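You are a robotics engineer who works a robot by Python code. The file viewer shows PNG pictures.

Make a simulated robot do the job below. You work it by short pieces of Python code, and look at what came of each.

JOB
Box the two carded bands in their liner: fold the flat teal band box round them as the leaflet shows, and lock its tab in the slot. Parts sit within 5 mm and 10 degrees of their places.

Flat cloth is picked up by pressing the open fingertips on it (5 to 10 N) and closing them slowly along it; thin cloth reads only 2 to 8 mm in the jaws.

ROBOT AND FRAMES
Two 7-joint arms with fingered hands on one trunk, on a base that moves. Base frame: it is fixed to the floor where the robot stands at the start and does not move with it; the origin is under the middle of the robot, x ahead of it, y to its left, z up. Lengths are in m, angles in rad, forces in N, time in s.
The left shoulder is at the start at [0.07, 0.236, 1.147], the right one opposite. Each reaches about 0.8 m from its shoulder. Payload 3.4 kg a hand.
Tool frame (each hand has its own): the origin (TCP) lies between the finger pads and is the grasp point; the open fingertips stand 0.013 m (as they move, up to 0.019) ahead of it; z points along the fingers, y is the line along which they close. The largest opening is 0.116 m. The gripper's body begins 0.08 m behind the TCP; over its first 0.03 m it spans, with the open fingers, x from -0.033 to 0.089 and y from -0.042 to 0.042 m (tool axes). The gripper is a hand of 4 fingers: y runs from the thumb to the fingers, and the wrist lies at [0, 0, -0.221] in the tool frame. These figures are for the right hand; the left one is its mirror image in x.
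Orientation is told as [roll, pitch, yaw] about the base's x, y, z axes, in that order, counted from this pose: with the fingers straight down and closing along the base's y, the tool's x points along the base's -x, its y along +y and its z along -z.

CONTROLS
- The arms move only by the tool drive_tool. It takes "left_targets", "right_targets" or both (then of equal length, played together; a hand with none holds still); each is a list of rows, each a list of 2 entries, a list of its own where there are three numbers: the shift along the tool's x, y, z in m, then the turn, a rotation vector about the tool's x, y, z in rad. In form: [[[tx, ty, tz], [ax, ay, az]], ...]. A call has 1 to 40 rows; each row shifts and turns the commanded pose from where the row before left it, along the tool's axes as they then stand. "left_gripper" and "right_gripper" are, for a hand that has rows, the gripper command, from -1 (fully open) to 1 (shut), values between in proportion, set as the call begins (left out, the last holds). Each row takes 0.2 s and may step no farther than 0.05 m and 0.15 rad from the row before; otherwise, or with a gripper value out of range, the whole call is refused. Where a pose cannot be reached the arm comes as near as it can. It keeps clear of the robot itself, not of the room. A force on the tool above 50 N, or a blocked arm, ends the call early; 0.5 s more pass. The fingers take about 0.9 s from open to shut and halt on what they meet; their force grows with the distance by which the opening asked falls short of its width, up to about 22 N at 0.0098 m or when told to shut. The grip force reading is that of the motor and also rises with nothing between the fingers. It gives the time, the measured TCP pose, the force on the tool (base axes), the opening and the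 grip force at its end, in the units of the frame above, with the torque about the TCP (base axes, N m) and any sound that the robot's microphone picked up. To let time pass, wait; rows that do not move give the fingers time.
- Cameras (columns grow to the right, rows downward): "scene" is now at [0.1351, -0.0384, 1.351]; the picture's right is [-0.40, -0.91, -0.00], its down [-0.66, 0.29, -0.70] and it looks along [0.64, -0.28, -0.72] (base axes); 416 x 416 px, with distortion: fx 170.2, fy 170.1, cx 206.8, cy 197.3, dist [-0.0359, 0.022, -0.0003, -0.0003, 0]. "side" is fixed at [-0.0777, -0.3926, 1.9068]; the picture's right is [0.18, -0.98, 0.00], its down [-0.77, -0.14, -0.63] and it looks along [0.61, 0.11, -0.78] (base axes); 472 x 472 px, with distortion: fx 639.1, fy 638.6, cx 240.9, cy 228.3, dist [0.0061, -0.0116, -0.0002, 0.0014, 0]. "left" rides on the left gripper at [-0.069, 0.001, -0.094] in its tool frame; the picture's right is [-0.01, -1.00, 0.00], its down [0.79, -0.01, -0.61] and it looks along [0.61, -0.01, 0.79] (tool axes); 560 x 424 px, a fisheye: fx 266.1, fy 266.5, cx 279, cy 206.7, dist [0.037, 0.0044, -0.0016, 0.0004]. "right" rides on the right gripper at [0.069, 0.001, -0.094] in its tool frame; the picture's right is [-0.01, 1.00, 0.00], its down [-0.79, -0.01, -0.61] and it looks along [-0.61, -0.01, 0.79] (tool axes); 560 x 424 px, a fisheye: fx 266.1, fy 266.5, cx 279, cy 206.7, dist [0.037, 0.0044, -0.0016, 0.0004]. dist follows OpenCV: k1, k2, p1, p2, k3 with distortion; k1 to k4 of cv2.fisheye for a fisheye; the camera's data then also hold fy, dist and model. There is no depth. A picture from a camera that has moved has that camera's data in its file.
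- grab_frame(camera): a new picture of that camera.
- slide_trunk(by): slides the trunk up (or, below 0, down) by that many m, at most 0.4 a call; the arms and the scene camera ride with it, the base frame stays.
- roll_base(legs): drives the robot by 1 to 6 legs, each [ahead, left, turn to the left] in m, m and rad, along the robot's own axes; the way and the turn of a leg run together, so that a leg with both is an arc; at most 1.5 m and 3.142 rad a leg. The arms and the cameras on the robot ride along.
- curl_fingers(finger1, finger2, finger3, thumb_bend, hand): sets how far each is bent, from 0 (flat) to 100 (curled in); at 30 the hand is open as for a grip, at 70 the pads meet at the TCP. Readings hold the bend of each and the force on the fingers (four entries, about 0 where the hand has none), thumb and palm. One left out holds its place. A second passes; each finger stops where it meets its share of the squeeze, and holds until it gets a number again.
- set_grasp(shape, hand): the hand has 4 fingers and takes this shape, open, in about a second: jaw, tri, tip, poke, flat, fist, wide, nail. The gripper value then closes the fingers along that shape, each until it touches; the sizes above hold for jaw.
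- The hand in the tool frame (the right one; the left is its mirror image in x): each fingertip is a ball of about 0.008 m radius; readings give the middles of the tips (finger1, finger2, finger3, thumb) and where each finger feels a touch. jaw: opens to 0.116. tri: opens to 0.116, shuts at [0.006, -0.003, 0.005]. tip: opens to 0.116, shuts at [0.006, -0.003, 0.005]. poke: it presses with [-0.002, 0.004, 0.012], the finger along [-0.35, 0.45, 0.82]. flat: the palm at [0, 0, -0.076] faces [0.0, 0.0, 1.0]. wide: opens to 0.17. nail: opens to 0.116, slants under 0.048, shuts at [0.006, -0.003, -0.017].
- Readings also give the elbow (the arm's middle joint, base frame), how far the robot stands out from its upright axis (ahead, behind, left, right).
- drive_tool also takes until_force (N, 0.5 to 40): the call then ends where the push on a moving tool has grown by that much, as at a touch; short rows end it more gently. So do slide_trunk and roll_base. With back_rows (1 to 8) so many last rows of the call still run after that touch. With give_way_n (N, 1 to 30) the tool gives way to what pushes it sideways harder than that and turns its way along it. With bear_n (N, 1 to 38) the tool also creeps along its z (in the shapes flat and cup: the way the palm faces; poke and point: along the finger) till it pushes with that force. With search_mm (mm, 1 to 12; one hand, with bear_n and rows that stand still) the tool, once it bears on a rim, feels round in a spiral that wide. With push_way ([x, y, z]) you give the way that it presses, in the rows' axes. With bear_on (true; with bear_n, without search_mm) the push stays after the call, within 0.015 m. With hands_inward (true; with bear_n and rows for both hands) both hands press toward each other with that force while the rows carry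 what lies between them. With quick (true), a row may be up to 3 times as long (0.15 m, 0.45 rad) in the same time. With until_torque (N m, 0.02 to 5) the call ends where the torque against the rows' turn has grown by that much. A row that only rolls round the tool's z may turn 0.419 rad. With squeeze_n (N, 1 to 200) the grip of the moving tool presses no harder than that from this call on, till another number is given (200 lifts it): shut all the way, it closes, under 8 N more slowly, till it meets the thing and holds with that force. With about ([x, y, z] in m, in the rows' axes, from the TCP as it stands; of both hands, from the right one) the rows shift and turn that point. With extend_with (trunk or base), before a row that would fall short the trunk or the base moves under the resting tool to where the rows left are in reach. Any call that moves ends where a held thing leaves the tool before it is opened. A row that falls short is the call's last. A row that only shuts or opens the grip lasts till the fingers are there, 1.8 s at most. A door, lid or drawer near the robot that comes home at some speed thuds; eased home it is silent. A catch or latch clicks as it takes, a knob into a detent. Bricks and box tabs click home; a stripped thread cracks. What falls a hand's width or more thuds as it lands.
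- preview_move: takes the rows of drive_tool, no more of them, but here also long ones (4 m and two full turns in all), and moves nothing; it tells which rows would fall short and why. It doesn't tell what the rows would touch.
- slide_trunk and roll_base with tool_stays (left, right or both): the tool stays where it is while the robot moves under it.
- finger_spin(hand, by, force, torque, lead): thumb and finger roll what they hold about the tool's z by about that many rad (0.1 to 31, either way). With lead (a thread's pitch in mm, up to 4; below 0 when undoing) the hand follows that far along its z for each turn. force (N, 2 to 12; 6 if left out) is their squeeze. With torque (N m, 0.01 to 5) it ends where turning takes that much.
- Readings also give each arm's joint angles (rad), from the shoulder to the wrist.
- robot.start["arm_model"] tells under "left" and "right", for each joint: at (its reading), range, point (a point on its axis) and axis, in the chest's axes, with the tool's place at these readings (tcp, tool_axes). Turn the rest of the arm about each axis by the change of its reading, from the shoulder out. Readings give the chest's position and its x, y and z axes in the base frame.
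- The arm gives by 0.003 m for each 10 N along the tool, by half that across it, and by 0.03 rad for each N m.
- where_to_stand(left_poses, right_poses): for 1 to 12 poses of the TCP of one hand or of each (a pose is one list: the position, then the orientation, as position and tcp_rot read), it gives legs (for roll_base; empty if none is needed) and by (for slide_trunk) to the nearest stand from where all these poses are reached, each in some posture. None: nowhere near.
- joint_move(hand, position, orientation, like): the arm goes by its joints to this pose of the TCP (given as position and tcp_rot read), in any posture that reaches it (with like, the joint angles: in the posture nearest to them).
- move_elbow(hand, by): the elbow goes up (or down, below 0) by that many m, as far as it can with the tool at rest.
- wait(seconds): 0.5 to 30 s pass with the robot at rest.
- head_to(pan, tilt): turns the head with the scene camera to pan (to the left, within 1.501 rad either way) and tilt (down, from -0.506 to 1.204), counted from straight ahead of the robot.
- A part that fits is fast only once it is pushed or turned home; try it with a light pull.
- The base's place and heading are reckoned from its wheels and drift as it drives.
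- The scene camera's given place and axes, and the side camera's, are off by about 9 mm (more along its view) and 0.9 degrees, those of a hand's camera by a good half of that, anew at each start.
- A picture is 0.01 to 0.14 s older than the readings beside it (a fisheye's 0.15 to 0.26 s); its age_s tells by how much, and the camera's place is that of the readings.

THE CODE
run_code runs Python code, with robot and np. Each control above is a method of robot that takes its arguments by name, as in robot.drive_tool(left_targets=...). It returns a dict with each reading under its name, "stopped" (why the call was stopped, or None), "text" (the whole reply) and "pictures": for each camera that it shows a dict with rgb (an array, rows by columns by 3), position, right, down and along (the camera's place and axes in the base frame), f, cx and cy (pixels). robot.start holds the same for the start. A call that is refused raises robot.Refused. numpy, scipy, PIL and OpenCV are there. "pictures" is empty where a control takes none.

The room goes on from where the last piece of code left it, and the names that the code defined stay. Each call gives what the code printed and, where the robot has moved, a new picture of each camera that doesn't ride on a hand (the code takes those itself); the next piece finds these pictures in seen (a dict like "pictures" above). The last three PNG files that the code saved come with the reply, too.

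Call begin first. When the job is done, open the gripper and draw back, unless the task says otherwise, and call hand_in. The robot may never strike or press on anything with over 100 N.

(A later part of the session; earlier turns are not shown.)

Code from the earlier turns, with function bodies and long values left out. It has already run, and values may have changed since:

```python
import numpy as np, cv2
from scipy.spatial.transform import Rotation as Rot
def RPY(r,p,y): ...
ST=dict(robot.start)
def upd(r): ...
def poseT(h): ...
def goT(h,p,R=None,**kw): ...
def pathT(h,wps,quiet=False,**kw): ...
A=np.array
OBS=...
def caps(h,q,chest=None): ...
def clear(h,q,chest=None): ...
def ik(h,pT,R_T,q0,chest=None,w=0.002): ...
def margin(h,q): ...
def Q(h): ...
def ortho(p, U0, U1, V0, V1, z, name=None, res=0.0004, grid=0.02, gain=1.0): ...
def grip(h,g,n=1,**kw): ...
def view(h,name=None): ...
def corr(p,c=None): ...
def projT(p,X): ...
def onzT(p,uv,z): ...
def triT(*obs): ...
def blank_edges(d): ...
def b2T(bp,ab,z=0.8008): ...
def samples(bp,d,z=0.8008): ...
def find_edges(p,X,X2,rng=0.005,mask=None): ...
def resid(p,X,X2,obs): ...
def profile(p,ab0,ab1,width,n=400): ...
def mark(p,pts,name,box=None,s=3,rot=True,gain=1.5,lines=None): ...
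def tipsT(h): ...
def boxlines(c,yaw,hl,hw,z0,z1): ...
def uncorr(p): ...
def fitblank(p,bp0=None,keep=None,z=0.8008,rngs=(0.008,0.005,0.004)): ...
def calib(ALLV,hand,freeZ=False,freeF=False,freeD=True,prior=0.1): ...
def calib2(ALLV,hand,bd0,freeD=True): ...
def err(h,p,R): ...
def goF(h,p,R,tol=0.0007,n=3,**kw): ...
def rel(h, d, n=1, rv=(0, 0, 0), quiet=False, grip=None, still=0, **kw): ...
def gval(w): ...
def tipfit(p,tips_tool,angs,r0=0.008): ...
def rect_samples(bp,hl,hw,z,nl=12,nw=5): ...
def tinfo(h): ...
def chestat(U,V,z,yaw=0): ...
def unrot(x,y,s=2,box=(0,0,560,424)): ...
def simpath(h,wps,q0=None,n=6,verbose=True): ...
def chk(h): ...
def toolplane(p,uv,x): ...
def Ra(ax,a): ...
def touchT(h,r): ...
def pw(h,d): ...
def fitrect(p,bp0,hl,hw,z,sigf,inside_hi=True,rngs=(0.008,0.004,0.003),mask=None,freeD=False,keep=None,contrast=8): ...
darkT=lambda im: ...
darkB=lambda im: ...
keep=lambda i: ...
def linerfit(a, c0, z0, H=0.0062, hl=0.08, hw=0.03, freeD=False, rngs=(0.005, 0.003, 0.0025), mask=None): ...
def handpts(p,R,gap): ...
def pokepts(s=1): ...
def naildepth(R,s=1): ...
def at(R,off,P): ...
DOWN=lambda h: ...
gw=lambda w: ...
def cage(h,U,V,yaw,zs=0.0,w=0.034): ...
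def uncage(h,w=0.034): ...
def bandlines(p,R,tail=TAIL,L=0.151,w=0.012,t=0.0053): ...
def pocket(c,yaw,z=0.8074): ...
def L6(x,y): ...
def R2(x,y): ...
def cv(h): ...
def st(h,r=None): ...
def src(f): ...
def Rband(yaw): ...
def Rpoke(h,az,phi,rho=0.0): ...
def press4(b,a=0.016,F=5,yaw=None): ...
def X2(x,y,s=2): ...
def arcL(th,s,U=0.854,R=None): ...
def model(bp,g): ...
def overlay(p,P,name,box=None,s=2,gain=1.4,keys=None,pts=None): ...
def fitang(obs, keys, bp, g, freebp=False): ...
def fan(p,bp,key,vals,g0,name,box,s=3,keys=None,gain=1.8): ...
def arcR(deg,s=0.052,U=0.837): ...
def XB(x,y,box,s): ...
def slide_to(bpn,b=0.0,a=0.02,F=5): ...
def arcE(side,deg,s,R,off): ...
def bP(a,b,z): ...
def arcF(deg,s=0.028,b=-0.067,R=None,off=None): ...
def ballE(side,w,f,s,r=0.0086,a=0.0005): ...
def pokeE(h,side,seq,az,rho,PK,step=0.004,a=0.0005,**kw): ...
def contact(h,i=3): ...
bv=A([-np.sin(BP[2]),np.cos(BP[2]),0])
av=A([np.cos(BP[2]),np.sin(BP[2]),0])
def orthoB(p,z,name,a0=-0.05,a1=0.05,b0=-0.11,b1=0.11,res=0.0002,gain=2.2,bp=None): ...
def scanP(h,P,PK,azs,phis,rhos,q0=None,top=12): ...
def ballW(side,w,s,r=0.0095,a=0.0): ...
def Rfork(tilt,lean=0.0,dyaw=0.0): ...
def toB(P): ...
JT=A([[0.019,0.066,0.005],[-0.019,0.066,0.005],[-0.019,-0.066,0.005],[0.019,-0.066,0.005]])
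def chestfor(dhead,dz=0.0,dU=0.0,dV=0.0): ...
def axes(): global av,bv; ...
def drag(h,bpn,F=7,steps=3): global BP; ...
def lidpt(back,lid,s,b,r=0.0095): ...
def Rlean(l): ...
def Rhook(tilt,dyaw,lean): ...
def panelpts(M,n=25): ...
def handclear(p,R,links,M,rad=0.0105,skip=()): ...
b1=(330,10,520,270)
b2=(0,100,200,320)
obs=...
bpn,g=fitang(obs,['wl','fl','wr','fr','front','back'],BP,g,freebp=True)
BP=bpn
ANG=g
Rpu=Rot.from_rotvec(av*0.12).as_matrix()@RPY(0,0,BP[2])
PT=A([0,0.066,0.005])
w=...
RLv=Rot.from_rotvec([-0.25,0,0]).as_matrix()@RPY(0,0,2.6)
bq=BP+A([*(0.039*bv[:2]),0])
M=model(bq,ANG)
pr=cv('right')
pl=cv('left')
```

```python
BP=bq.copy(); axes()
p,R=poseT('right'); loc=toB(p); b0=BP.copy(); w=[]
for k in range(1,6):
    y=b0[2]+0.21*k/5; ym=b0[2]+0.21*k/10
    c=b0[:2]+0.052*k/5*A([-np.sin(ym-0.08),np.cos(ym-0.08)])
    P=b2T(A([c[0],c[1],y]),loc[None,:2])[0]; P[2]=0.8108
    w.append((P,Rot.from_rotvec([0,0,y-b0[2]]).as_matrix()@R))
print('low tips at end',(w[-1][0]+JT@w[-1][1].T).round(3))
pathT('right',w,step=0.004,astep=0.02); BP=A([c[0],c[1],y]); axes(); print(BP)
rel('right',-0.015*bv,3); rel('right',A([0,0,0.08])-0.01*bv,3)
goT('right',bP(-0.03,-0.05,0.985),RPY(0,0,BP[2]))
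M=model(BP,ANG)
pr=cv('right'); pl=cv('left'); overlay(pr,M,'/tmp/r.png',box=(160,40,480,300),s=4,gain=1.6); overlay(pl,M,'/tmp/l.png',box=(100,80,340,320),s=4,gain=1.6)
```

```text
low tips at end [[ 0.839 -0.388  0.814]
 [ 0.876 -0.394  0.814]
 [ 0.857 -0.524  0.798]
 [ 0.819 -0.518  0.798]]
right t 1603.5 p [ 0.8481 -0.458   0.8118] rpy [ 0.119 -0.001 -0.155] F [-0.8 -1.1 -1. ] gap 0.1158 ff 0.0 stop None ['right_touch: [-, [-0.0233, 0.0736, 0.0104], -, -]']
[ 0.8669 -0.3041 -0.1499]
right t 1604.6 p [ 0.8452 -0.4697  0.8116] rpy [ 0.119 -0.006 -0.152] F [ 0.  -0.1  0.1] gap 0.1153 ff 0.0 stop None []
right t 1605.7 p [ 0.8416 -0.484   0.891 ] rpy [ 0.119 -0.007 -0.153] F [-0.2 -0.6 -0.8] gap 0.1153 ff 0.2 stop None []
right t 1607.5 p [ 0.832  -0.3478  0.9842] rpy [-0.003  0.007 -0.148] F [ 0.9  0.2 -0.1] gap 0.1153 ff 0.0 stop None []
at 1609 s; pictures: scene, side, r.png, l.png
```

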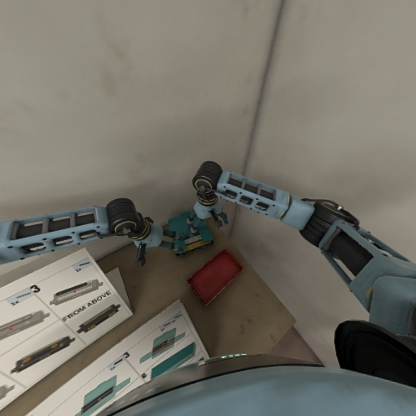

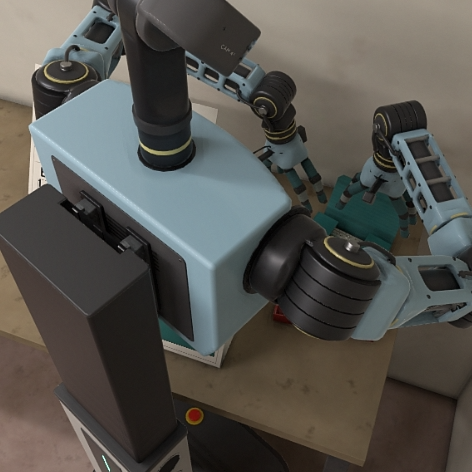

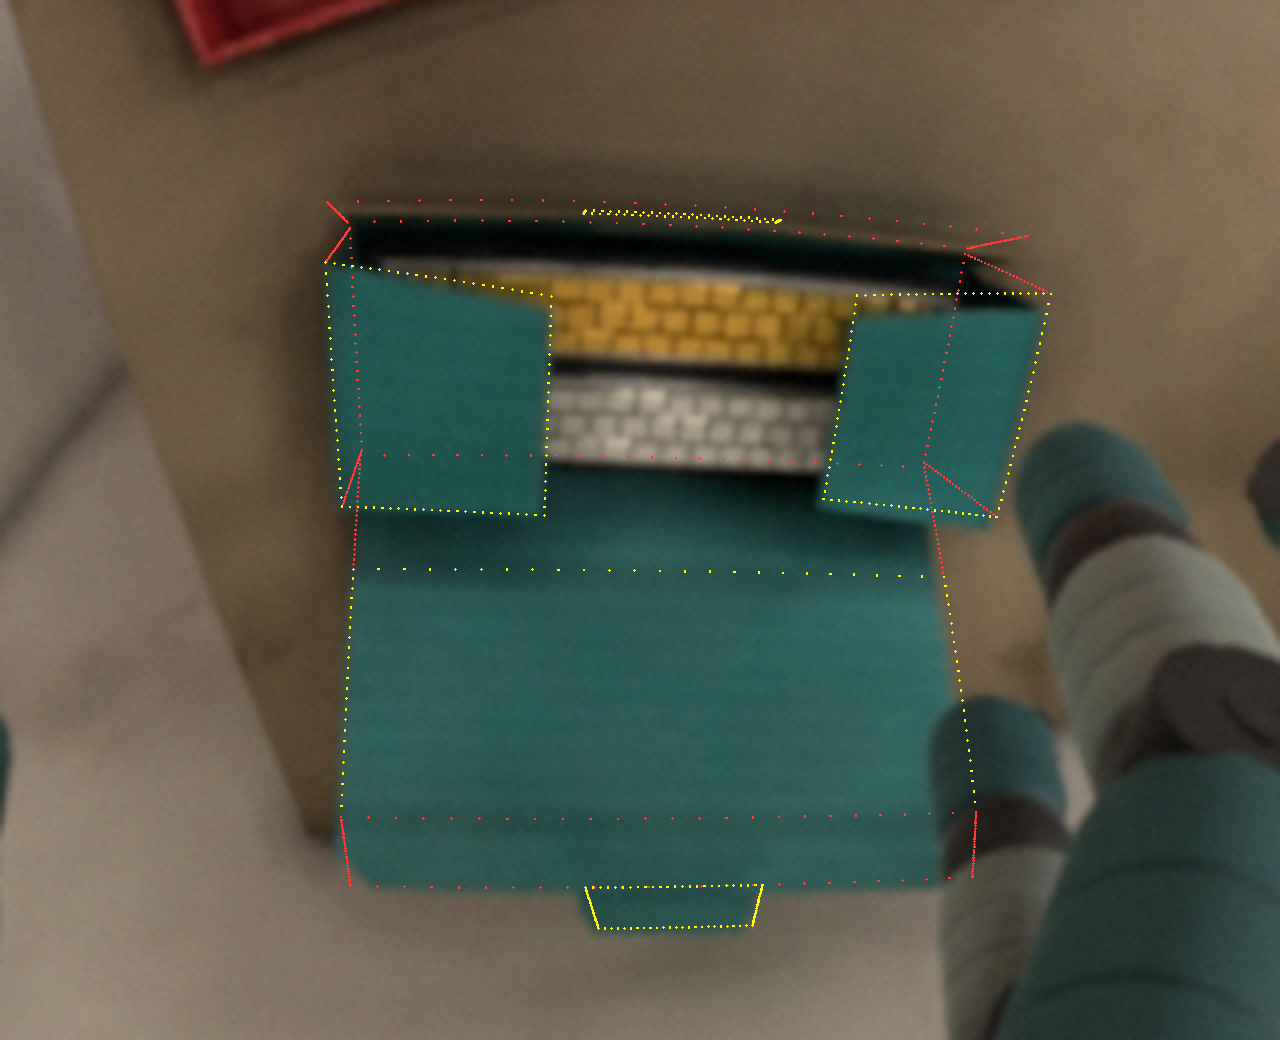

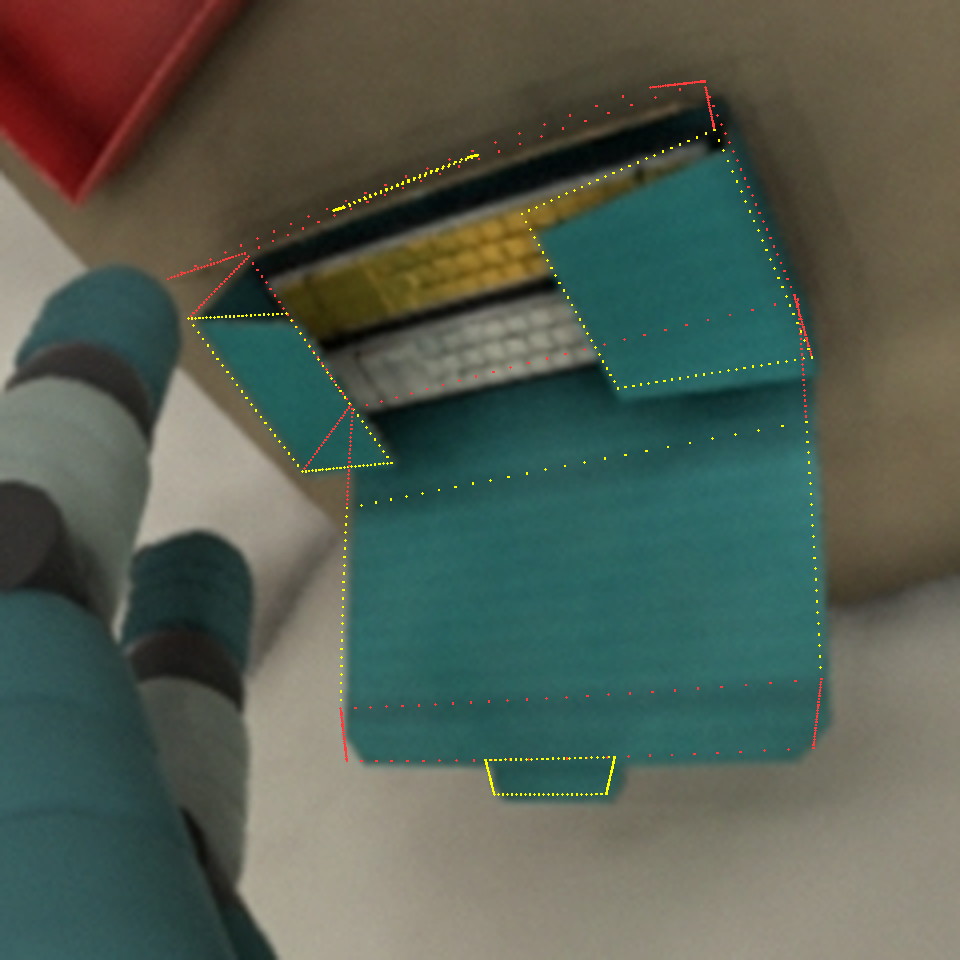

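```python
b1=(160,40,480,300); b2=(100,80,340,320)
obs=[(pr,XB(330,264,b1,4),'wr',1),(pr,XB(345,510,b1,4),'wr',2),(pr,XB(550,306,b1,4),'fr',1),(pr,XB(545,518,b1,4),'fr',2),(pr,XB(1040,310,b1,4),'wl',1),(pr,XB(988,530,b1,4),'wl',2),(pr,XB(855,318,b1,4),'fl',1),(pr,XB(818,508,b1,4),'fl',2),(pr,XB(593,934,b1,4),'tab',1),(pr,XB(750,933,b1,4),'tab',2),
     (pl,XB(722,95,b2,4),'front',3),(pl,XB(680,103,b2,4),'front',2),(pl,XB(195,320,b2,4),'wr',1),(pl,XB(305,470,b2,4),'wr',2),(pl,XB(290,316,b2,4),'fr',1),(pl,XB(540,233,b2,4),'fl',1),(pl,XB(622,403,b2,4),'fl',2),(pl,XB(818,372,b2,4),'wl',2),(pl,XB(500,800,b2,4),'tab',1),(pl,XB(618,800,b2,4),'tab',2)]
bpn,g=fitang(obs,['wl','fl','wr','fr','front','back'],BP,ANG,freebp=True); BP=bpn; ANG=g; axes()
def Rj(t): return Rot.from_rotvec(-bv*t).as_matrix()@RPY(0,0,np.pi/2+BP[2])   # t>0: wrist toward robot
FAR=A([0,-0.066,0.005])
w=[(at(Rj(0.1),FAR,bP(0.122,0,0.96)),Rj(0.1)),(at(Rj(0.1),FAR,bP(0.122,0,0.885)),Rj(0.1)),(at(Rj(0.05),FAR,bP(0.085,0,0.892)),Rj(0.05)),(at(Rj(0),FAR,bP(0.052,0,0.895)),Rj(0))]
for bk,ld,s,t in ((88,12,0.058,0),(89,30,0.056,-0.03),(88,50,0.053,-0.06),(86,72,0.050,-0.1),(84,94,0.047,-0.14)):
    w.append((at(Rj(t),FAR,lidpt(bk,ld,s,0,r=0.0088)),Rj(t)))
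simpath('right',w)
print('near tips at end',(w[-1][0]+JT@w[-1][1].T).round(3))
simpath('left',[((0.825,-0.165,1.0),RLv)])
```

```text
{'wl': 77.4, 'fl': 100.1, 'wr': 83.7, 'fr': 82.0, 'front': 70.5, 'back': 55.3} [ 0.8701 -0.302  -0.1737] res px [ 0.1  0.5 -1.1 -0.2  1.4 -0.2 -0.6  1.1  2.5  1.   0.6  1.1  0.6 -1.7  0.1  1.1  1.   0.4 -0.4  0.5  0.6 -0.  -1.3  0.4 -0.7 -0.1 -0.4  0.8  1.
  0.6 -2.4 -1.4 -0.2 -0.5 -0.8  0.9  0.5 -0.3 -0.7  0.1]
[ 0.9251 -0.3117  0.9584] 0.0 [ 1.16  0.2  -1.36  1.18 -2.06  1.46  0.78] 0.55 (np.float64(0.059), 'wrist-wall') worst (np.float64(0.059), 'wrist-wall')
[ 0.9251 -0.3117  0.8834] 0.0 [ 1.06  0.12 -1.41  0.99 -2.11  1.29  0.72] 0.52 (np.float64(0.06), 'wrist-wall') worst (np.float64(0.059), 'wrist-wall')
[ 0.8886 -0.3053  0.8937] 0.0 [ 1.05  0.22 -1.42  1.21 -2.1   1.38  0.81] 0.62 (np.float64(0.083), 'wrist-wall') worst (np.float64(0.059), 'wrist-wall')
[ 0.8563 -0.2996  0.9   ] 0.0 [ 1.03  0.29 -1.42  1.36 -2.07  1.45  0.88] 0.56 (np.float64(0.103), 'wrist-wall') worst (np.float64(0.059), 'wrist-wall')
[ 0.8381 -0.2964  0.8996] 0.0 [ 1.01  0.34 -1.43  1.45 -2.09  1.46  0.93] 0.55 (np.float64(0.121), 'wrist-wall') worst (np.float64(0.059), 'wrist-wall')
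[ 0.8199 -0.2932  0.8962] 0.0 [ 0.99  0.36 -1.43  1.51 -2.08  1.48  0.96] 0.53 (np.float64(0.132), 'wrist-wall') worst (np.float64(0.059), 'wrist-wall')
[ 0.8069 -0.291   0.8869] 0.0 [ 0.97  0.37 -1.44  1.52 -2.07  1.48  0.96] 0.53 (np.float64(0.138), 'wrist-wall') worst (np.float64(0.059), 'wrist-wall')
[ 0.7991 -0.2896  0.8744] 0.0 [ 0.96  0.35 -1.45  1.48 -2.05  1.48  0.94] 0.53 (np.float64(0.138), 'wrist-wall') worst (np.float64(0.059), 'wrist-wall')
[ 0.7973 -0.2893  0.8604] 0.0 [ 0.94  0.32 -1.45  1.4  -2.03  1.47  0.9 ] 0.54 (np.float64(0.124), 'neck-table') worst (np.float64(0.059), 'wrist-wall')
near tips at end [[ 0.729 -0.297  0.865]
 [ 0.735 -0.259  0.865]
 [ 0.864 -0.282  0.846]
 [ 0.858 -0.319  0.846]]
[ 0.825 -0.165  1.   ] 0.0 [ 1.46  0.79 -1.76  2.09 -1.8   1.14  2.72] 0.28 (np.float64(0.1), 'neck-leaflet') worst (np.float64(0.092), 'fore-leaflet')
at 1609 s; pictures: none, as the robot has not moved
```

```python
RLs=Rot.from_rotvec(-av*0.2).as_matrix()@RPY(0,0,np.pi/2+BP[2])
wl_=[((0.84,-0.165,0.99),RLs),(bP(-0.02,0.15,0.935),RLs)]
simpath('left',wl_)
pathT('left',wl_); chk('left')
goT('right',bP(-0.01,-0.01,0.985),Rj(0.1),grip=-1)
goT('right',*w[0]); goT('right',*w[1],step=0.015); print(toB(tipsT('right')))
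pathT('right',w[2:5],step=0.004,astep=0.03); st('right')
g=dict(ANG); g.update(back=88,lid=12); M=model(BP,g)
pr=cv('right'); pl=cv('left'); overlay(pr,M,'/tmp/r.png',s=2,gain=1.6); overlay(pl,M,'/tmp/l.png',s=2,gain=1.6,pts=tipsT('right'))
```

```text
[ 0.84  -0.165  0.99 ] 0.0 [ 1.51  0.73 -1.82  1.98 -1.7   1.13  1.44] 0.54 (np.float64(0.05), 'cam-leaflet') worst (np.float64(0.05), 'cam-leaflet')
[ 0.8763 -0.1508  0.935 ] 0.0 [ 1.42  0.72 -1.87  1.8  -1.73  1.02  1.29] 0.7 (np.float64(0.041), 'cam-leaflet') worst (np.float64(0.039), 'cam-leaflet')
left t 1612.4 p [ 0.8744 -0.151   0.9361] rpy [0.006 0.199 1.397] F [ 0.1  0.3 -0.1] gap 0.1157 ff 0.1 stop None []
   q [ 1.44  0.73 -1.88  1.82 -1.72  1.02  1.29] (np.float64(0.038), 'cam-leaflet')
right t 1616.3 p [ 0.8582 -0.3097  0.9872] rpy [-0.101  0.005  1.401] F [-0.   0.6  0.3] gap 0.1153 ff 0.0 stop None []
right t 1617.4 p [ 0.9256 -0.3135  0.9574] rpy [-0.099 -0.003  1.393] F [ 0.5 -0.   0. ] gap 0.1153 ff 0.0 stop None []
right t 1619.1 p [ 0.9262 -0.3109  0.8836] rpy [-0.105  0.002  1.401] F [0.8 0.4 1.8] gap 0.1153 ff 0.0 stop None ['right_touch: [-, -, -, [0.0191, -0.0514, -0.0186]]']
[[-0.0082 -0.0184  0.8731]
 [-0.0079  0.0198  0.8726]
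 [ 0.123   0.0203  0.8866]
 [ 0.1229 -0.0176  0.8844]]
right t 1624.2 p [ 0.8387 -0.2941  0.8996] rpy [ 0.    -0.004  1.393] F [-0.1 -0.8  0.2] gap 0.1153 ff 0.1 stop None ['right_touch: [-, -, -, [0.0187, -0.048, -0.0283]]']
right p [ 0.8384 -0.2943  0.8997] meanF [ 0.05 -0.17 -0.26] gap 0.1153 ff 0.1 fingerF [0.0, 0.1, 0.0, 0.0, 0.3, 0.1] touch [None, None, None, [0.0184, -0.0475, -0.028]]
at 1626 s; pictures: scene, side, r.png, l.png
```

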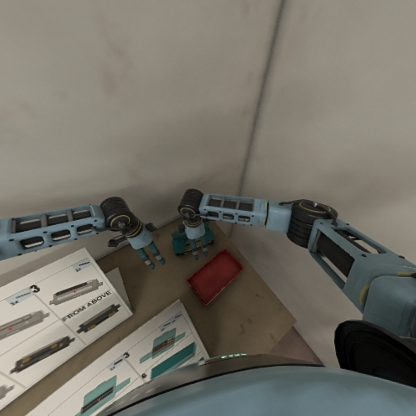

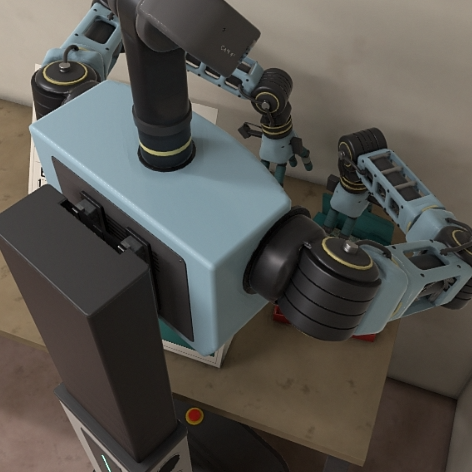

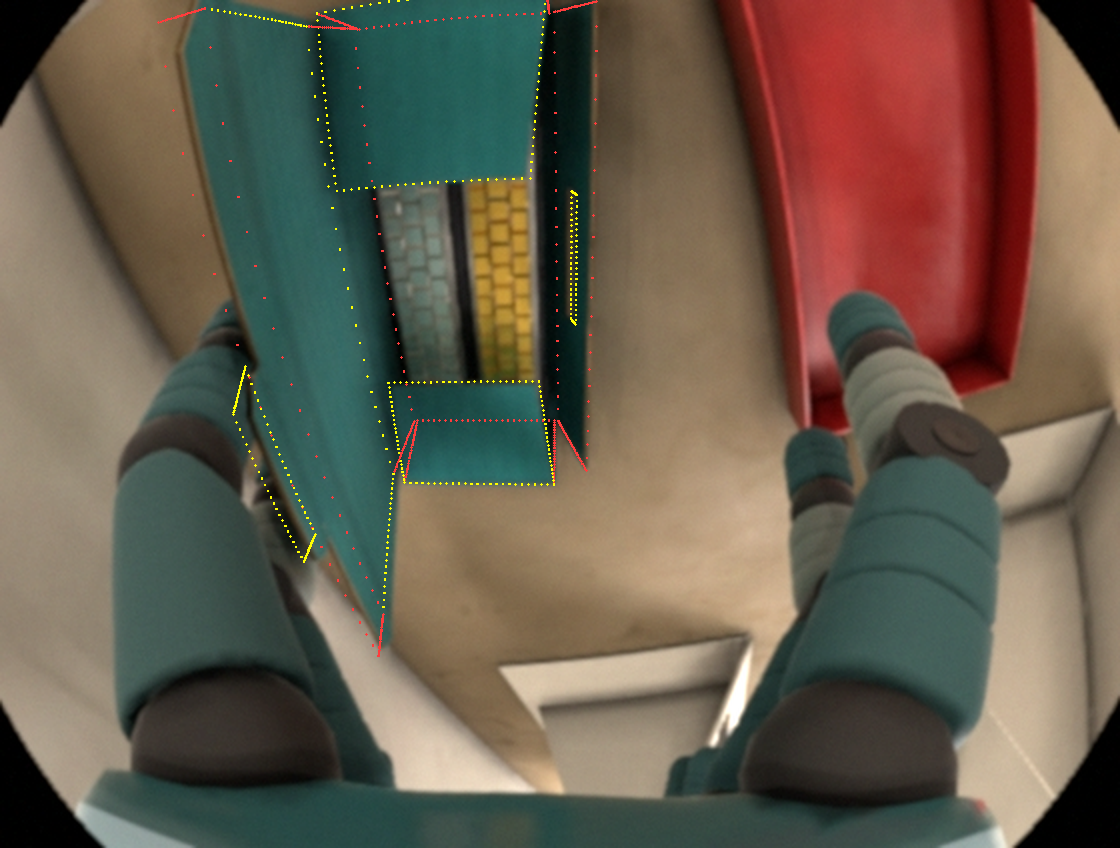

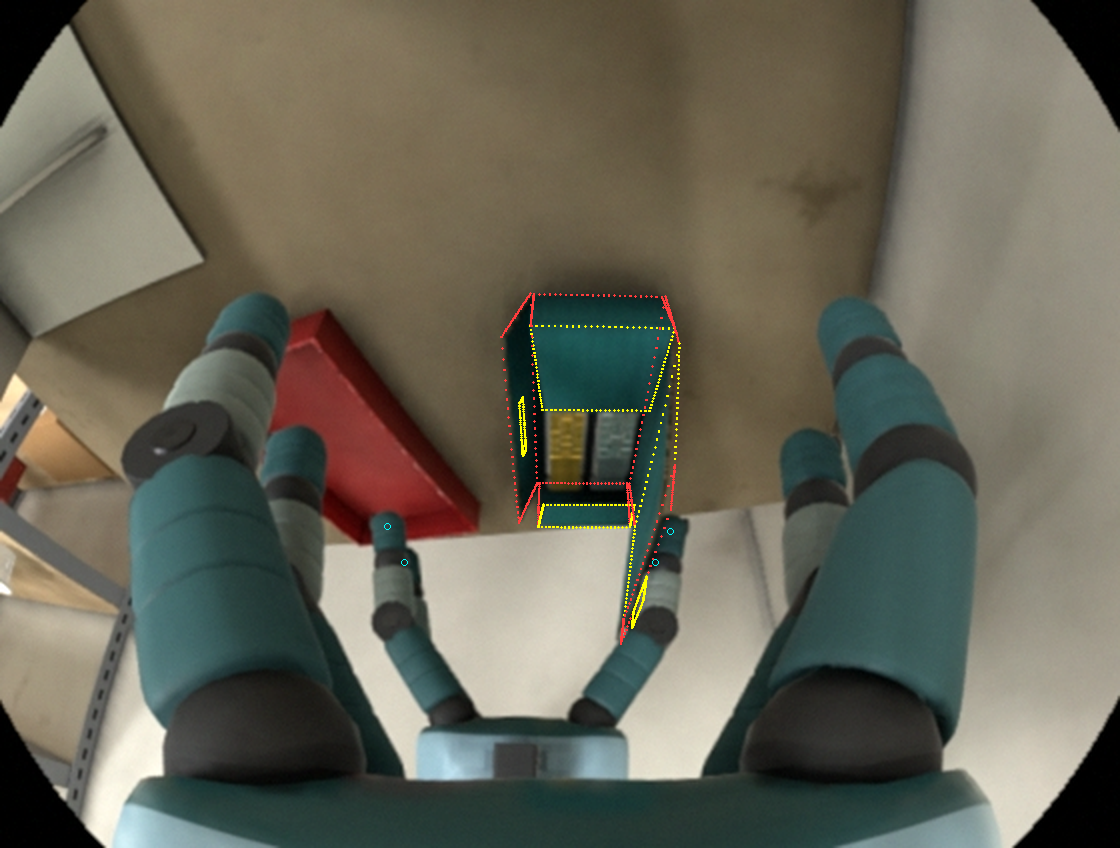

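```python
pathT('right',w[5:7],step=0.003,astep=0.03); st('right'); print(toB(tipsT('right'))[2:])
g=dict(ANG); g.update(back=88,lid=50); M=model(BP,g)
bS=(220,120,380,340)
pr=cv('right'); pl=cv('left'); overlay(pr,M,'/tmp/r.png',s=2,gain=1.6); overlay(pl,M,'/tmp/l.png',box=bS,s=5,gain=1.8,pts=tipsT('right'))
```

```text
right t 1628.8 p [ 0.8048 -0.2905  0.8884] rpy [0.061 0.005 1.402] F [0.7 1.1 1.4] gap 0.1153 ff 0.0 stop None ['right_touch: [-, -, [-0.0192, -0.0616, 0.0091], [0.0189, -0.0606, 0.0092]]']
right p [ 0.8051 -0.2906  0.8882] meanF [0.93 0.17 1.22] gap 0.1151 ff 0.1 fingerF [0.0, 0.0, 0.6, 0.0, 0.2, 0.0] touch [None, None, [-0.0188, -0.0613, 0.0092], None]
[[-0.0009  0.0188  0.8792]
 [-0.0007 -0.0185  0.8781]]
at 1630 s; pictures: scene, side, r.png, l.png
```

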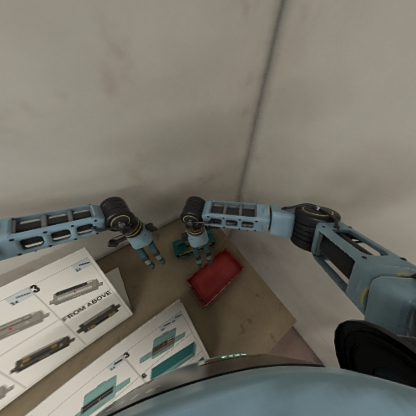

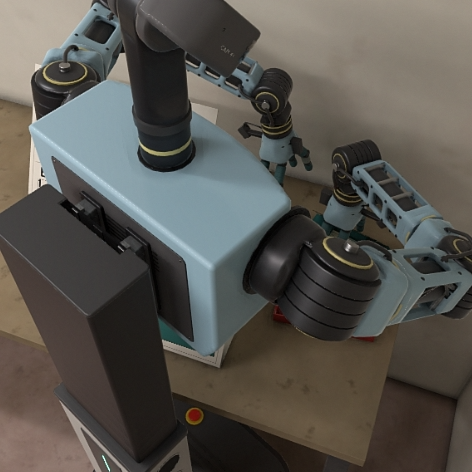

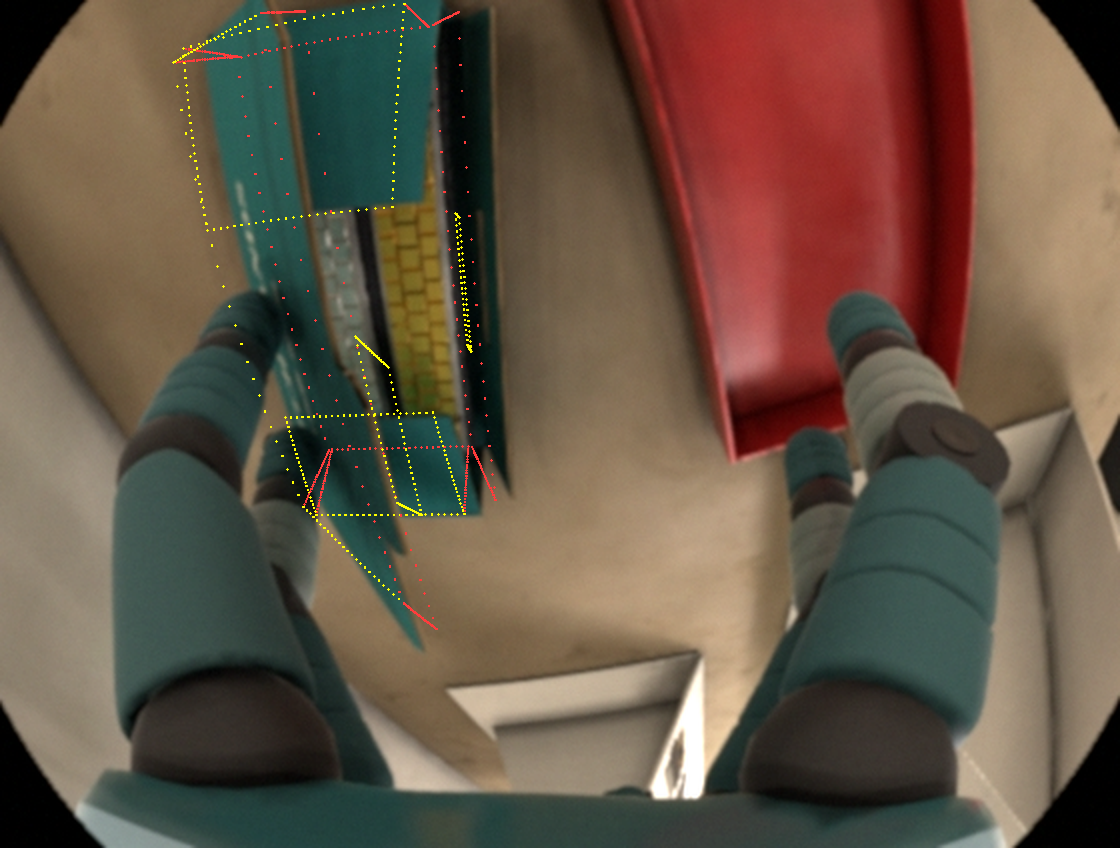

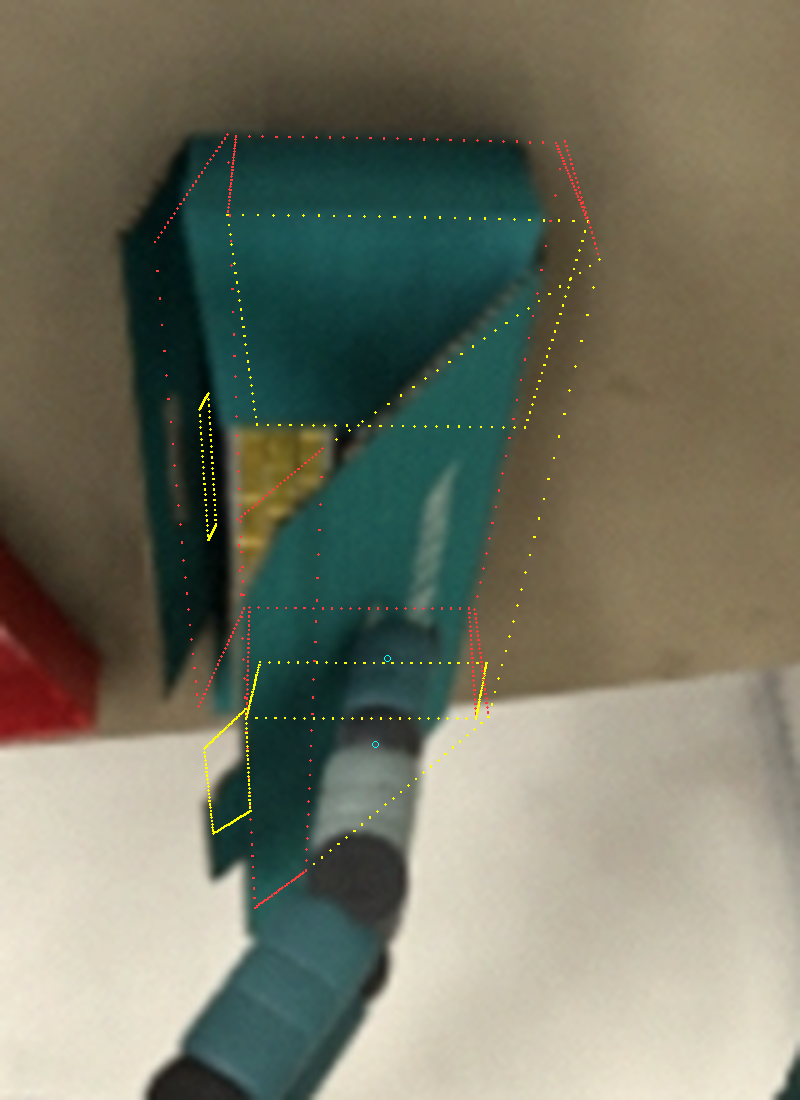

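```python
obs=[(pl,XB(192,134,bS,5),'front',3),(pl,XB(120,236,bS,5),'front',2),(pl,XB(520,142,bS,5),'wl',3),(pl,XB(165,700,bS,5),'front',1),(pl,XB(213,882,bS,5),'tab',1),(pl,XB(200,797,bS,5),'tab',2),(pl,XB(542,262,bS,5),'back',2),
     (pr,X2(513,497),'front',2),(pr,X2(494,8),'front',1),(pr,X2(424,202),'fr',1),(pr,X2(481,516),'wl',1),(pr,X2(406,555),'tab',2)]
bpn,g=fitang(obs,['front','back','lid'],BP,g,freebp=True); BP=bpn; axes()
P=toB(tipsT('right'))[2:].mean(0); t2=np.radians(g['back']+g['lid']); s0=(P[0]-0.0337)*np.cos(t2)+(P[2]-0.836)*np.sin(t2); print(P,s0)
w2=[(at(Rj(t),FAR,lidpt(bk,ld,s,0,r=0.0088)),Rj(t)) for bk,ld,s,t in ((89,52,s0-0.002,-0.08),(87,66,s0-0.004,-0.1),(84,80,s0-0.006,-0.12),(81,92,s0-0.007,-0.14))]
pathT('right',w2,step=0.003,astep=0.03); st('right'); print(toB(tipsT('right'))[2:])
g.update(back=81,lid=92); M=model(BP,g)
bS=(200,120,360,320)
pr=cv('right'); pl=cv('left'); overlay(pr,M,'/tmp/r.png',s=2,gain=1.6); overlay(pl,M,'/tmp/l.png',box=bS,s=5,gain=1.8,pts=tipsT('right'))
```

```text
{'front': 70.1, 'back': 93.3, 'lid': 34.6} [ 0.8624 -0.3013 -0.1847] res px [ 0.2  0.3 -0.7  1.3  0.4  0.7  0.3  1.2  0.5  0.5  1.8  1.6  0.4 -0.1  0.2  1.   0.1  1.  -0.1  0.8 -0.1 -1.3  1.3 -0.5]
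[0.0068 0.0004 0.8783] 0.04987207585942523
right t 1633.0 p [ 0.7975 -0.2907  0.8636] rpy [0.141 0.001 1.383] F [-1.7 -0.7  1.8] gap 0.1153 ff 0.0 stop None ['right_touch: [-, -, [-0.0188, -0.0661, 0.0122], [0.0187, -0.0655, 0.0125]]']
right p [ 0.7976 -0.2908  0.8636] meanF [-0.14 -0.09  1.08] gap 0.1135 ff 0.0 fingerF [0.0, 0.1, 0.7, 0.0, 0.1, 0.0] touch [None, None, [-0.0192, -0.0664, 0.0118], None]
[[-0.0011  0.0176  0.8506]
 [-0.0012 -0.0208  0.8505]]
at 1635 s; pictures: scene, side, r.png, l.png
```

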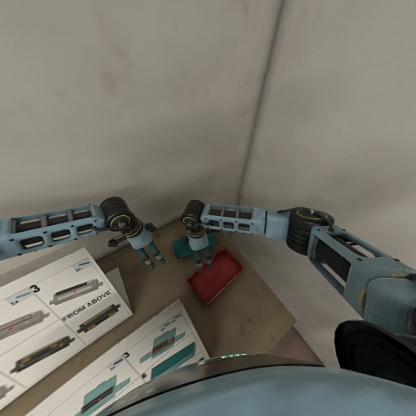

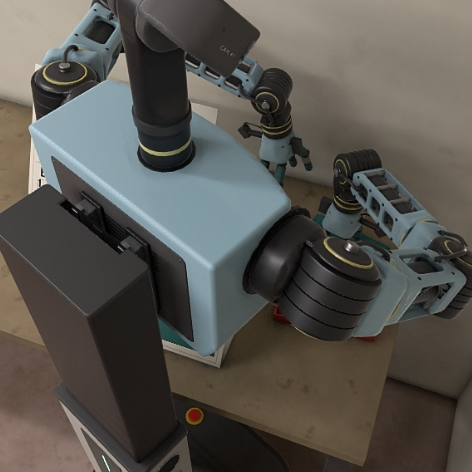

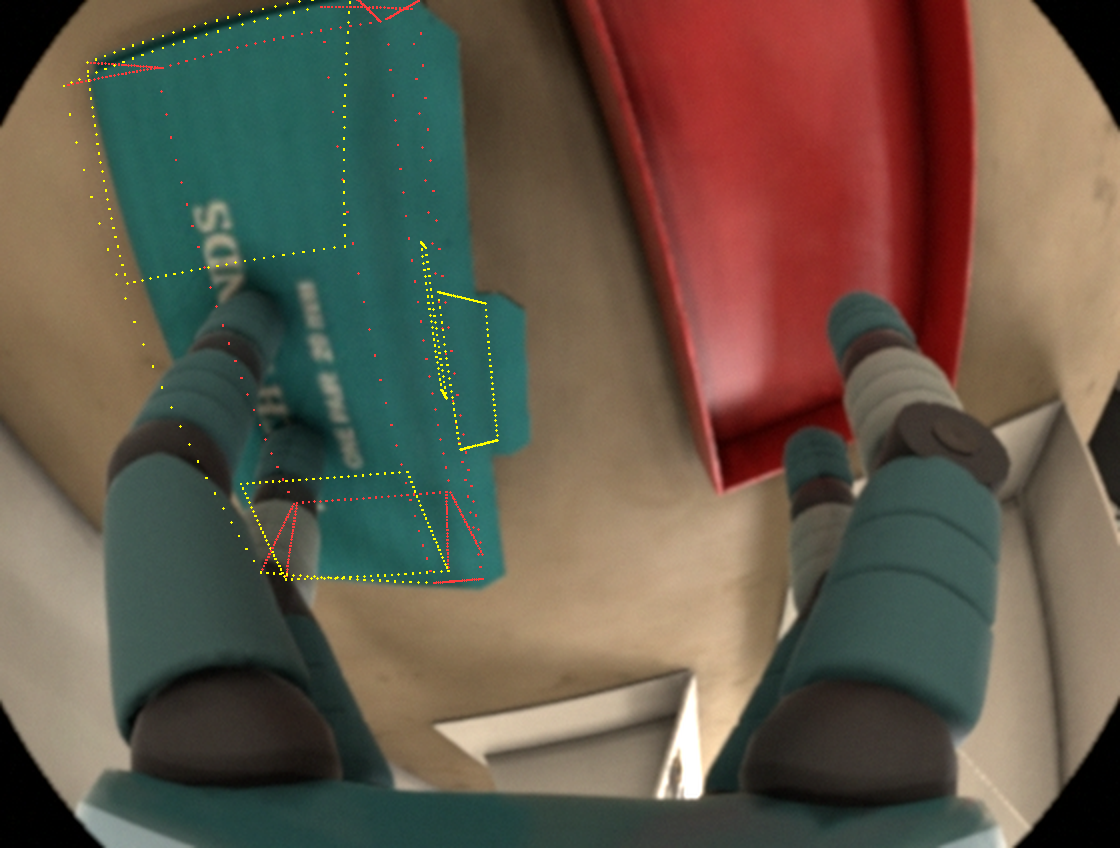

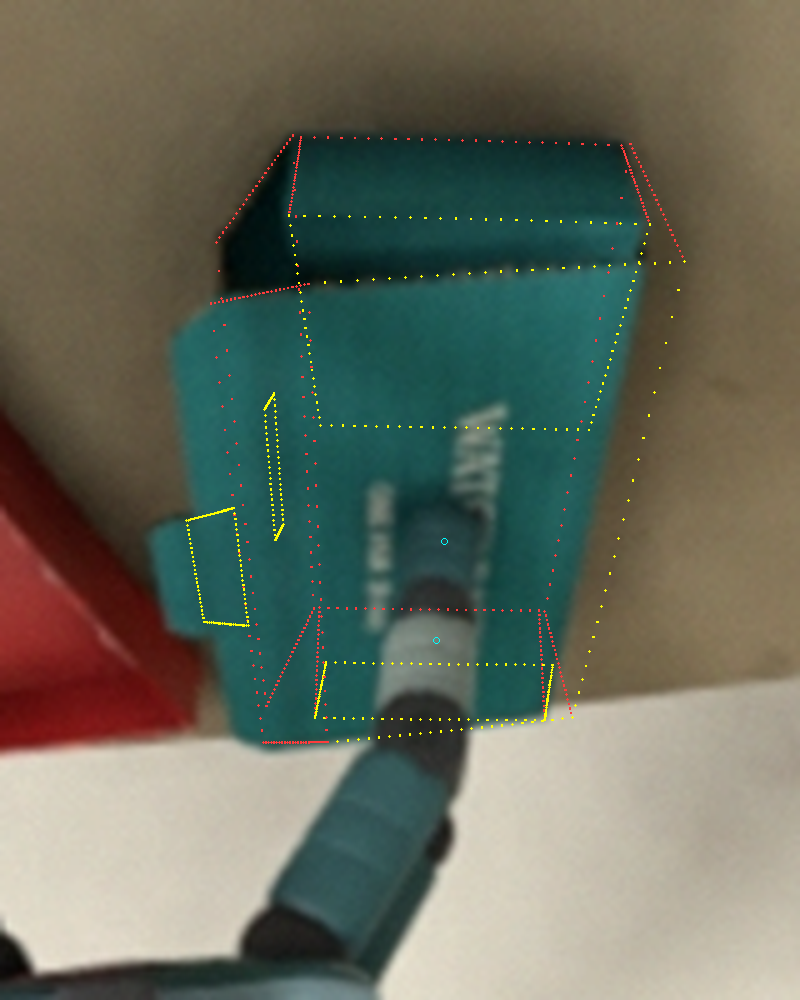

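```python
rel('right',A([0,0,-0.010]),8,until_force=2.5)
r=rel('right',(0,0,0),5,bear_n=4,push_way=DOWN('right')); print(ST['right_finger forces'],toB(tipsT('right'))[2:])
upd(robot.wait(seconds=30)); st('right'); print(toB(tipsT('right'))[2:])
g.update(back=91,lid=89,wr=88,fr=92,wl=79,fl=101); M=model(BP,g)
pr=cv('right'); pl=cv('left'); overlay(pr,M,'/tmp/r.png',box=(20,0,320,320),s=3,gain=1.6); overlay(pl,M,'/tmp/l.png',box=bS,s=5,gain=2.0)
```

```text
right t 1636.5 p [ 0.7984 -0.2905  0.8586] rpy [0.139 0.001 1.385] F [-0.7 -0.2  2.2] gap 0.1154 ff 0.1 stop stopped in row 7 (right hand): the force on the tool changed by as much as was asked; the commanded pose now lies on the row's line, as far along as the tool got ['right_touch: [-, -, [-0.0185, -0.0668, 0.0116], [0.0192, -0.0674, 0.0119]]', "stopped in row 7 (right hand): the force on the tool changed by as much as was asked; the commanded pose now lies on the row's line, as far along as the tool got"]
right t 1638.0 p [ 0.798  -0.2887  0.8571] rpy [0.137 0.001 1.384] F [-1.4  0.2  3.3] gap 0.115 ff 0.0 stop None ['left_mean force: [-0.06, -0.15, 0.19]', 'right_mean force: [-0.5, -0.33, 2.61]', 'right_touch: [-, -, [-0.0192, -0.0675, 0.0114], [0.0184, -0.067, 0.0113]]']
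[0.0, 0.1, 1.3, 0.1, 2.4, 0.1] [[-0.0002  0.0193  0.8445]
 [-0.0009 -0.0184  0.8434]]
right p [ 0.7983 -0.2885  0.8571] meanF [-0.43  0.23  3.51] gap 0.1153 ff 0.1 fingerF [0.1, 0.1, 2.1, 0.0, 1.9, 0.1] touch [None, None, [-0.0188, -0.0672, 0.0105], [0.0192, -0.0676, 0.0106]]
[[ 0.      0.0198  0.8425]
 [-0.0003 -0.0182  0.8431]]
at 1670 s; pictures: scene, side, r.png, l.png
```

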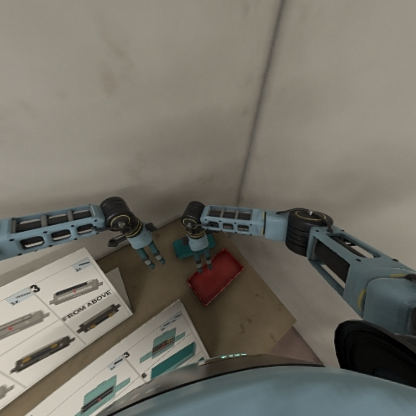

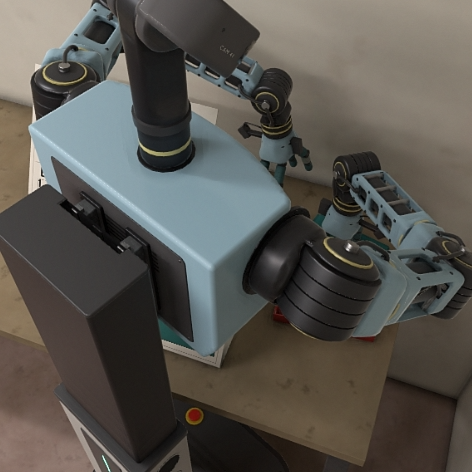

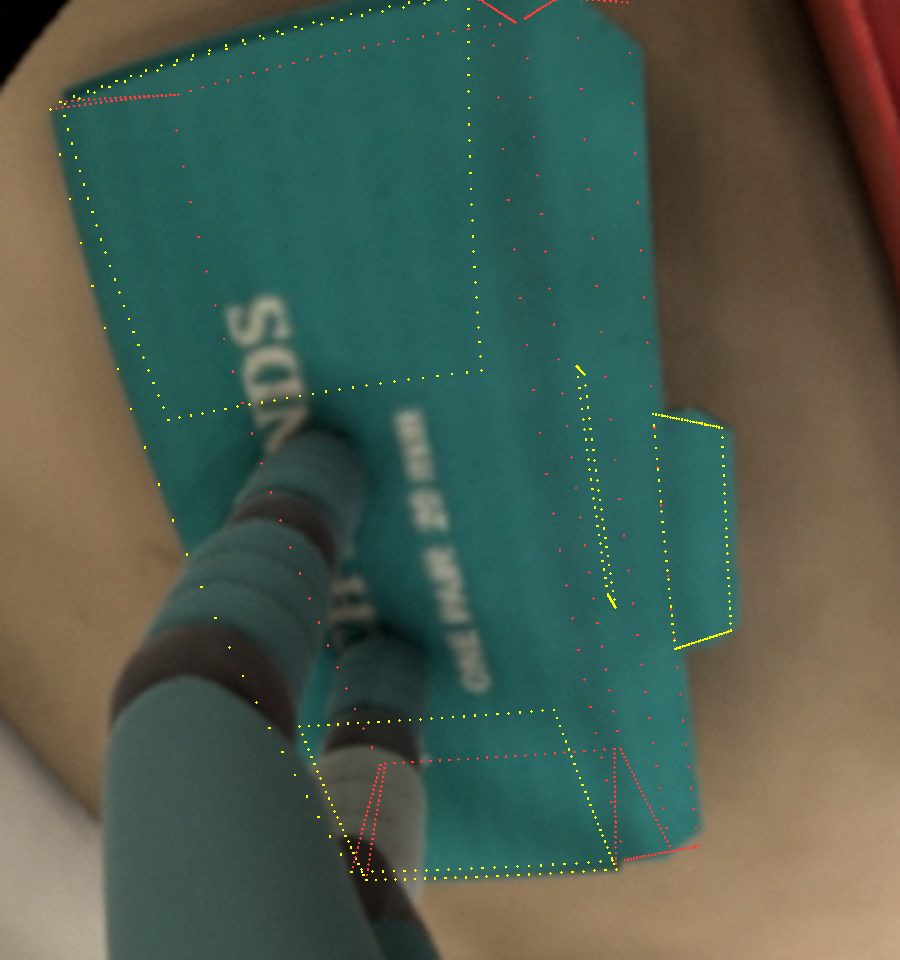

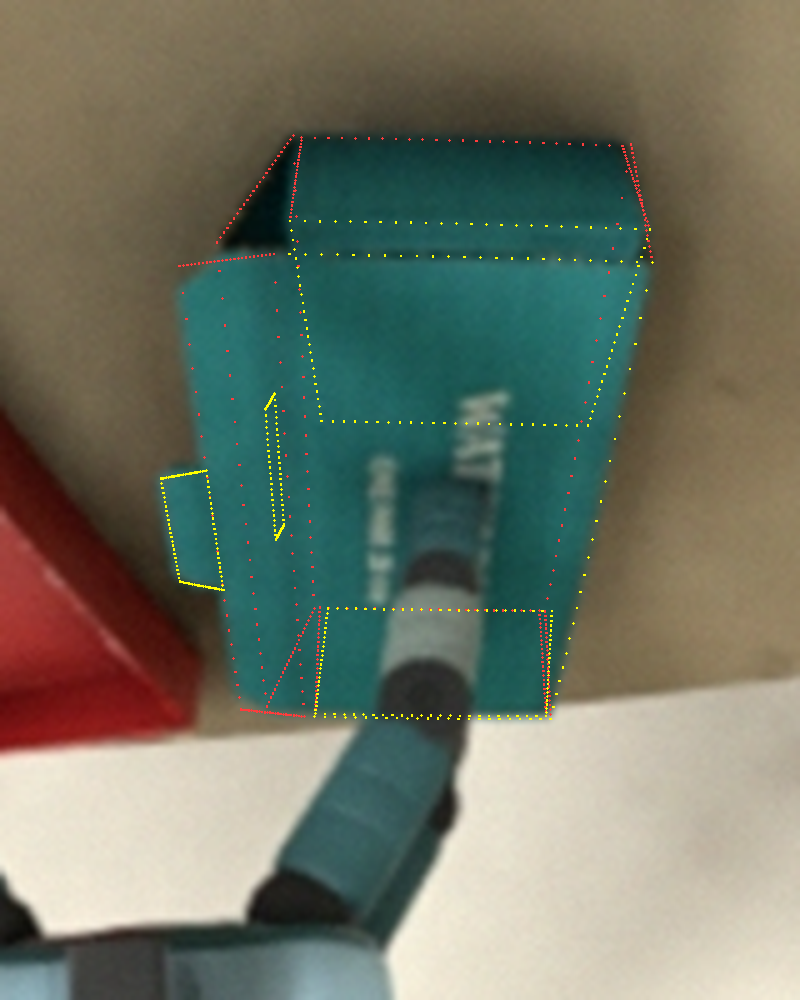

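```python
ANG=dict(g); ANG.update(back=92,lid=89.5)
def RLhold(pitch,roll=0.0): return Rot.from_rotvec(-bv*pitch).as_matrix()@Rot.from_rotvec(-av*roll).as_matrix()@RPY(0,0,np.pi+BP[2]-0.05)
wl_=[(bP(-0.03,0.155,0.95),Rot.from_rotvec(-av*0.1).as_matrix()@RPY(0,0,2.1)),(bP(-0.03,0.185,0.93),RLhold(0)),(bP(-0.022,0.18,0.89),RLhold(0))]
q=simpath('left',wl_)
for b_ in (0.166,):
    for pt in (-0.1,0.12):
        qq,e=ik('left',bP(-0.022,b_,0.85),RLhold(pt),q); print(pt,e,qq.round(2),clear('left',qq))
print(OBS.shape, OBS.min(0), OBS.max(0))
```

```text
[ 0.8614 -0.1434  0.95  ] 0.0 [ 1.46  0.7  -1.86  1.87 -1.75  1.16  2.09] 0.65 (np.float64(0.052), 'cam-leaflet') worst (np.float64(0.03), 'cam-leaflet')
[ 0.8669 -0.1139  0.93  ] 0.0 [ 1.41  0.71 -1.86  1.85 -1.81  1.23  2.88] 0.12 (np.float64(0.059), 'neck-leaflet') worst (np.float64(0.03), 'cam-leaflet')
[ 0.8739 -0.1203  0.89  ] 0.0 [ 1.34  0.64 -1.89  1.72 -1.85  1.16  2.86] 0.15 (np.float64(0.033), 'fore-leaflet') worst (np.float64(0.03), 'cam-leaflet')
-0.1 1.2130662358080114e-05 [ 1.24  0.52 -1.87  1.5  -1.75  1.14  2.73] (np.float64(0.01), 'fore-leaflet')
0.12 2.0902452399435937e-05 [ 1.19  0.59 -1.86  1.69 -2.11  1.12  2.98] (np.float64(0.018), 'fore-leaflet')
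(784, 3) [ 0.485 -0.17   0.8  ] [0.885 0.405 1.075]
at 1670 s; pictures: none, as the robot has not moved
```

```python
def segseg(a,b,c,d):
    t=np.linspace(0,1,15)[:,None]; P=a+(b-a)*t; Qq=c+(d-c)*t
    return np.sqrt(((P[:,None]-Qq[None])**2).sum(2)).min()
def armarm(ql,qr):
    return sorted((round(segseg(a,b,c,d)-r1-r2,3),n1,n2) for n1,a,b,r1 in caps('left',ql) for n2,c,d,r2 in caps('right',qr))[:3]
LF2=A([0.019,0.066,0.005]); LF1=A([-0.019,0.066,0.005])
for b_ in (0.055,0.062):
  for roll in (0,0.08):
    R=RLhold(-0.1,roll); p=at(R,LF2,bP(-0.005,b_,0.844)); qq,e=ik('left',p,R,A([1.24,0.4,-1.87,1.4,-1.75,1.14,2.73]))
    print(b_,roll,round(e,4),qq.round(2),clear('left',qq),armarm(qq,Q('right')),toB(p+R@LF1).round(3))
R=RLhold(-0.1,0.04)
wl_=[(bP(-0.03,0.145,0.955),Rot.from_rotvec(-av*0.1).as_matrix()@RPY(0,0,2.1)),(bP(-0.025,0.15,0.93),RLhold(-0.05,0.04)),(at(R,LF2,bP(-0.005,0.062,0.875)),R)]
q=Q('left')
for w_ in wl_:
    q,e=ik('left',*w_,q); print(q.round(2),clear('left',q),armarm(q,Q('right')))
```

```text
0.055 0 0.0 [ 1.23  0.38 -1.86  1.38 -1.72  1.15  2.75] (np.float64(0.031), 'fore-leaflet') [(np.float64(0.008), 'wrist', 'wrist'), (np.float64(0.016), 'wrist', 'fore'), (np.float64(0.021), 'wrist', 'neck')] [-0.043  0.057  0.848]
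0.055 0.08 0.0 [ 1.21  0.44 -1.84  1.41 -1.72  1.08  2.72] (np.float64(0.018), 'fore-leaflet') [(np.float64(0.025), 'wrist', 'wrist'), (np.float64(0.033), 'wrist', 'fore'), (np.float64(0.038), 'wrist', 'neck')] [-0.043  0.057  0.848]
0.062 0 0.0 [ 1.24  0.4  -1.86  1.4  -1.73  1.15  2.75] (np.float64(0.028), 'fore-leaflet') [(np.float64(0.014), 'wrist', 'wrist'), (np.float64(0.023), 'wrist', 'fore'), (np.float64(0.028), 'wrist', 'neck')] [-0.043  0.064  0.848]
0.062 0.08 0.0 [ 1.21  0.46 -1.85  1.43 -1.73  1.07  2.71] (np.float64(0.015), 'fore-leaflet') [(np.float64(0.031), 'wrist', 'wrist'), (np.float64(0.04), 'wrist', 'fore'), (np.float64(0.045), 'wrist', 'neck')] [-0.043  0.064  0.848]
[ 1.46  0.67 -1.85  1.85 -1.74  1.17  2.1 ] (np.float64(0.063), 'cam-leaflet') [(np.float64(0.051), 'neck', 'wrist'), (np.float64(0.061), 'fing', 'wrist'), (np.float64(0.061), 'neck', 'fore')]
[ 1.4   0.61 -1.84  1.73 -1.72  1.21  2.85] (np.float64(0.069), 'fore-leaflet') [(np.float64(0.052), 'neck', 'wrist'), (np.float64(0.061), 'neck', 'fore'), (np.float64(0.061), 'wrist', 'wrist')]
[ 1.29  0.47 -1.85  1.5  -1.7   1.16  2.76] (np.float64(0.04), 'fore-leaflet') [(np.float64(0.025), 'wrist', 'wrist'), (np.float64(0.035), 'wrist', 'fore'), (np.float64(0.039), 'fore', 'wrist')]
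at 1670 s; pictures: none, as the robot has not moved
```

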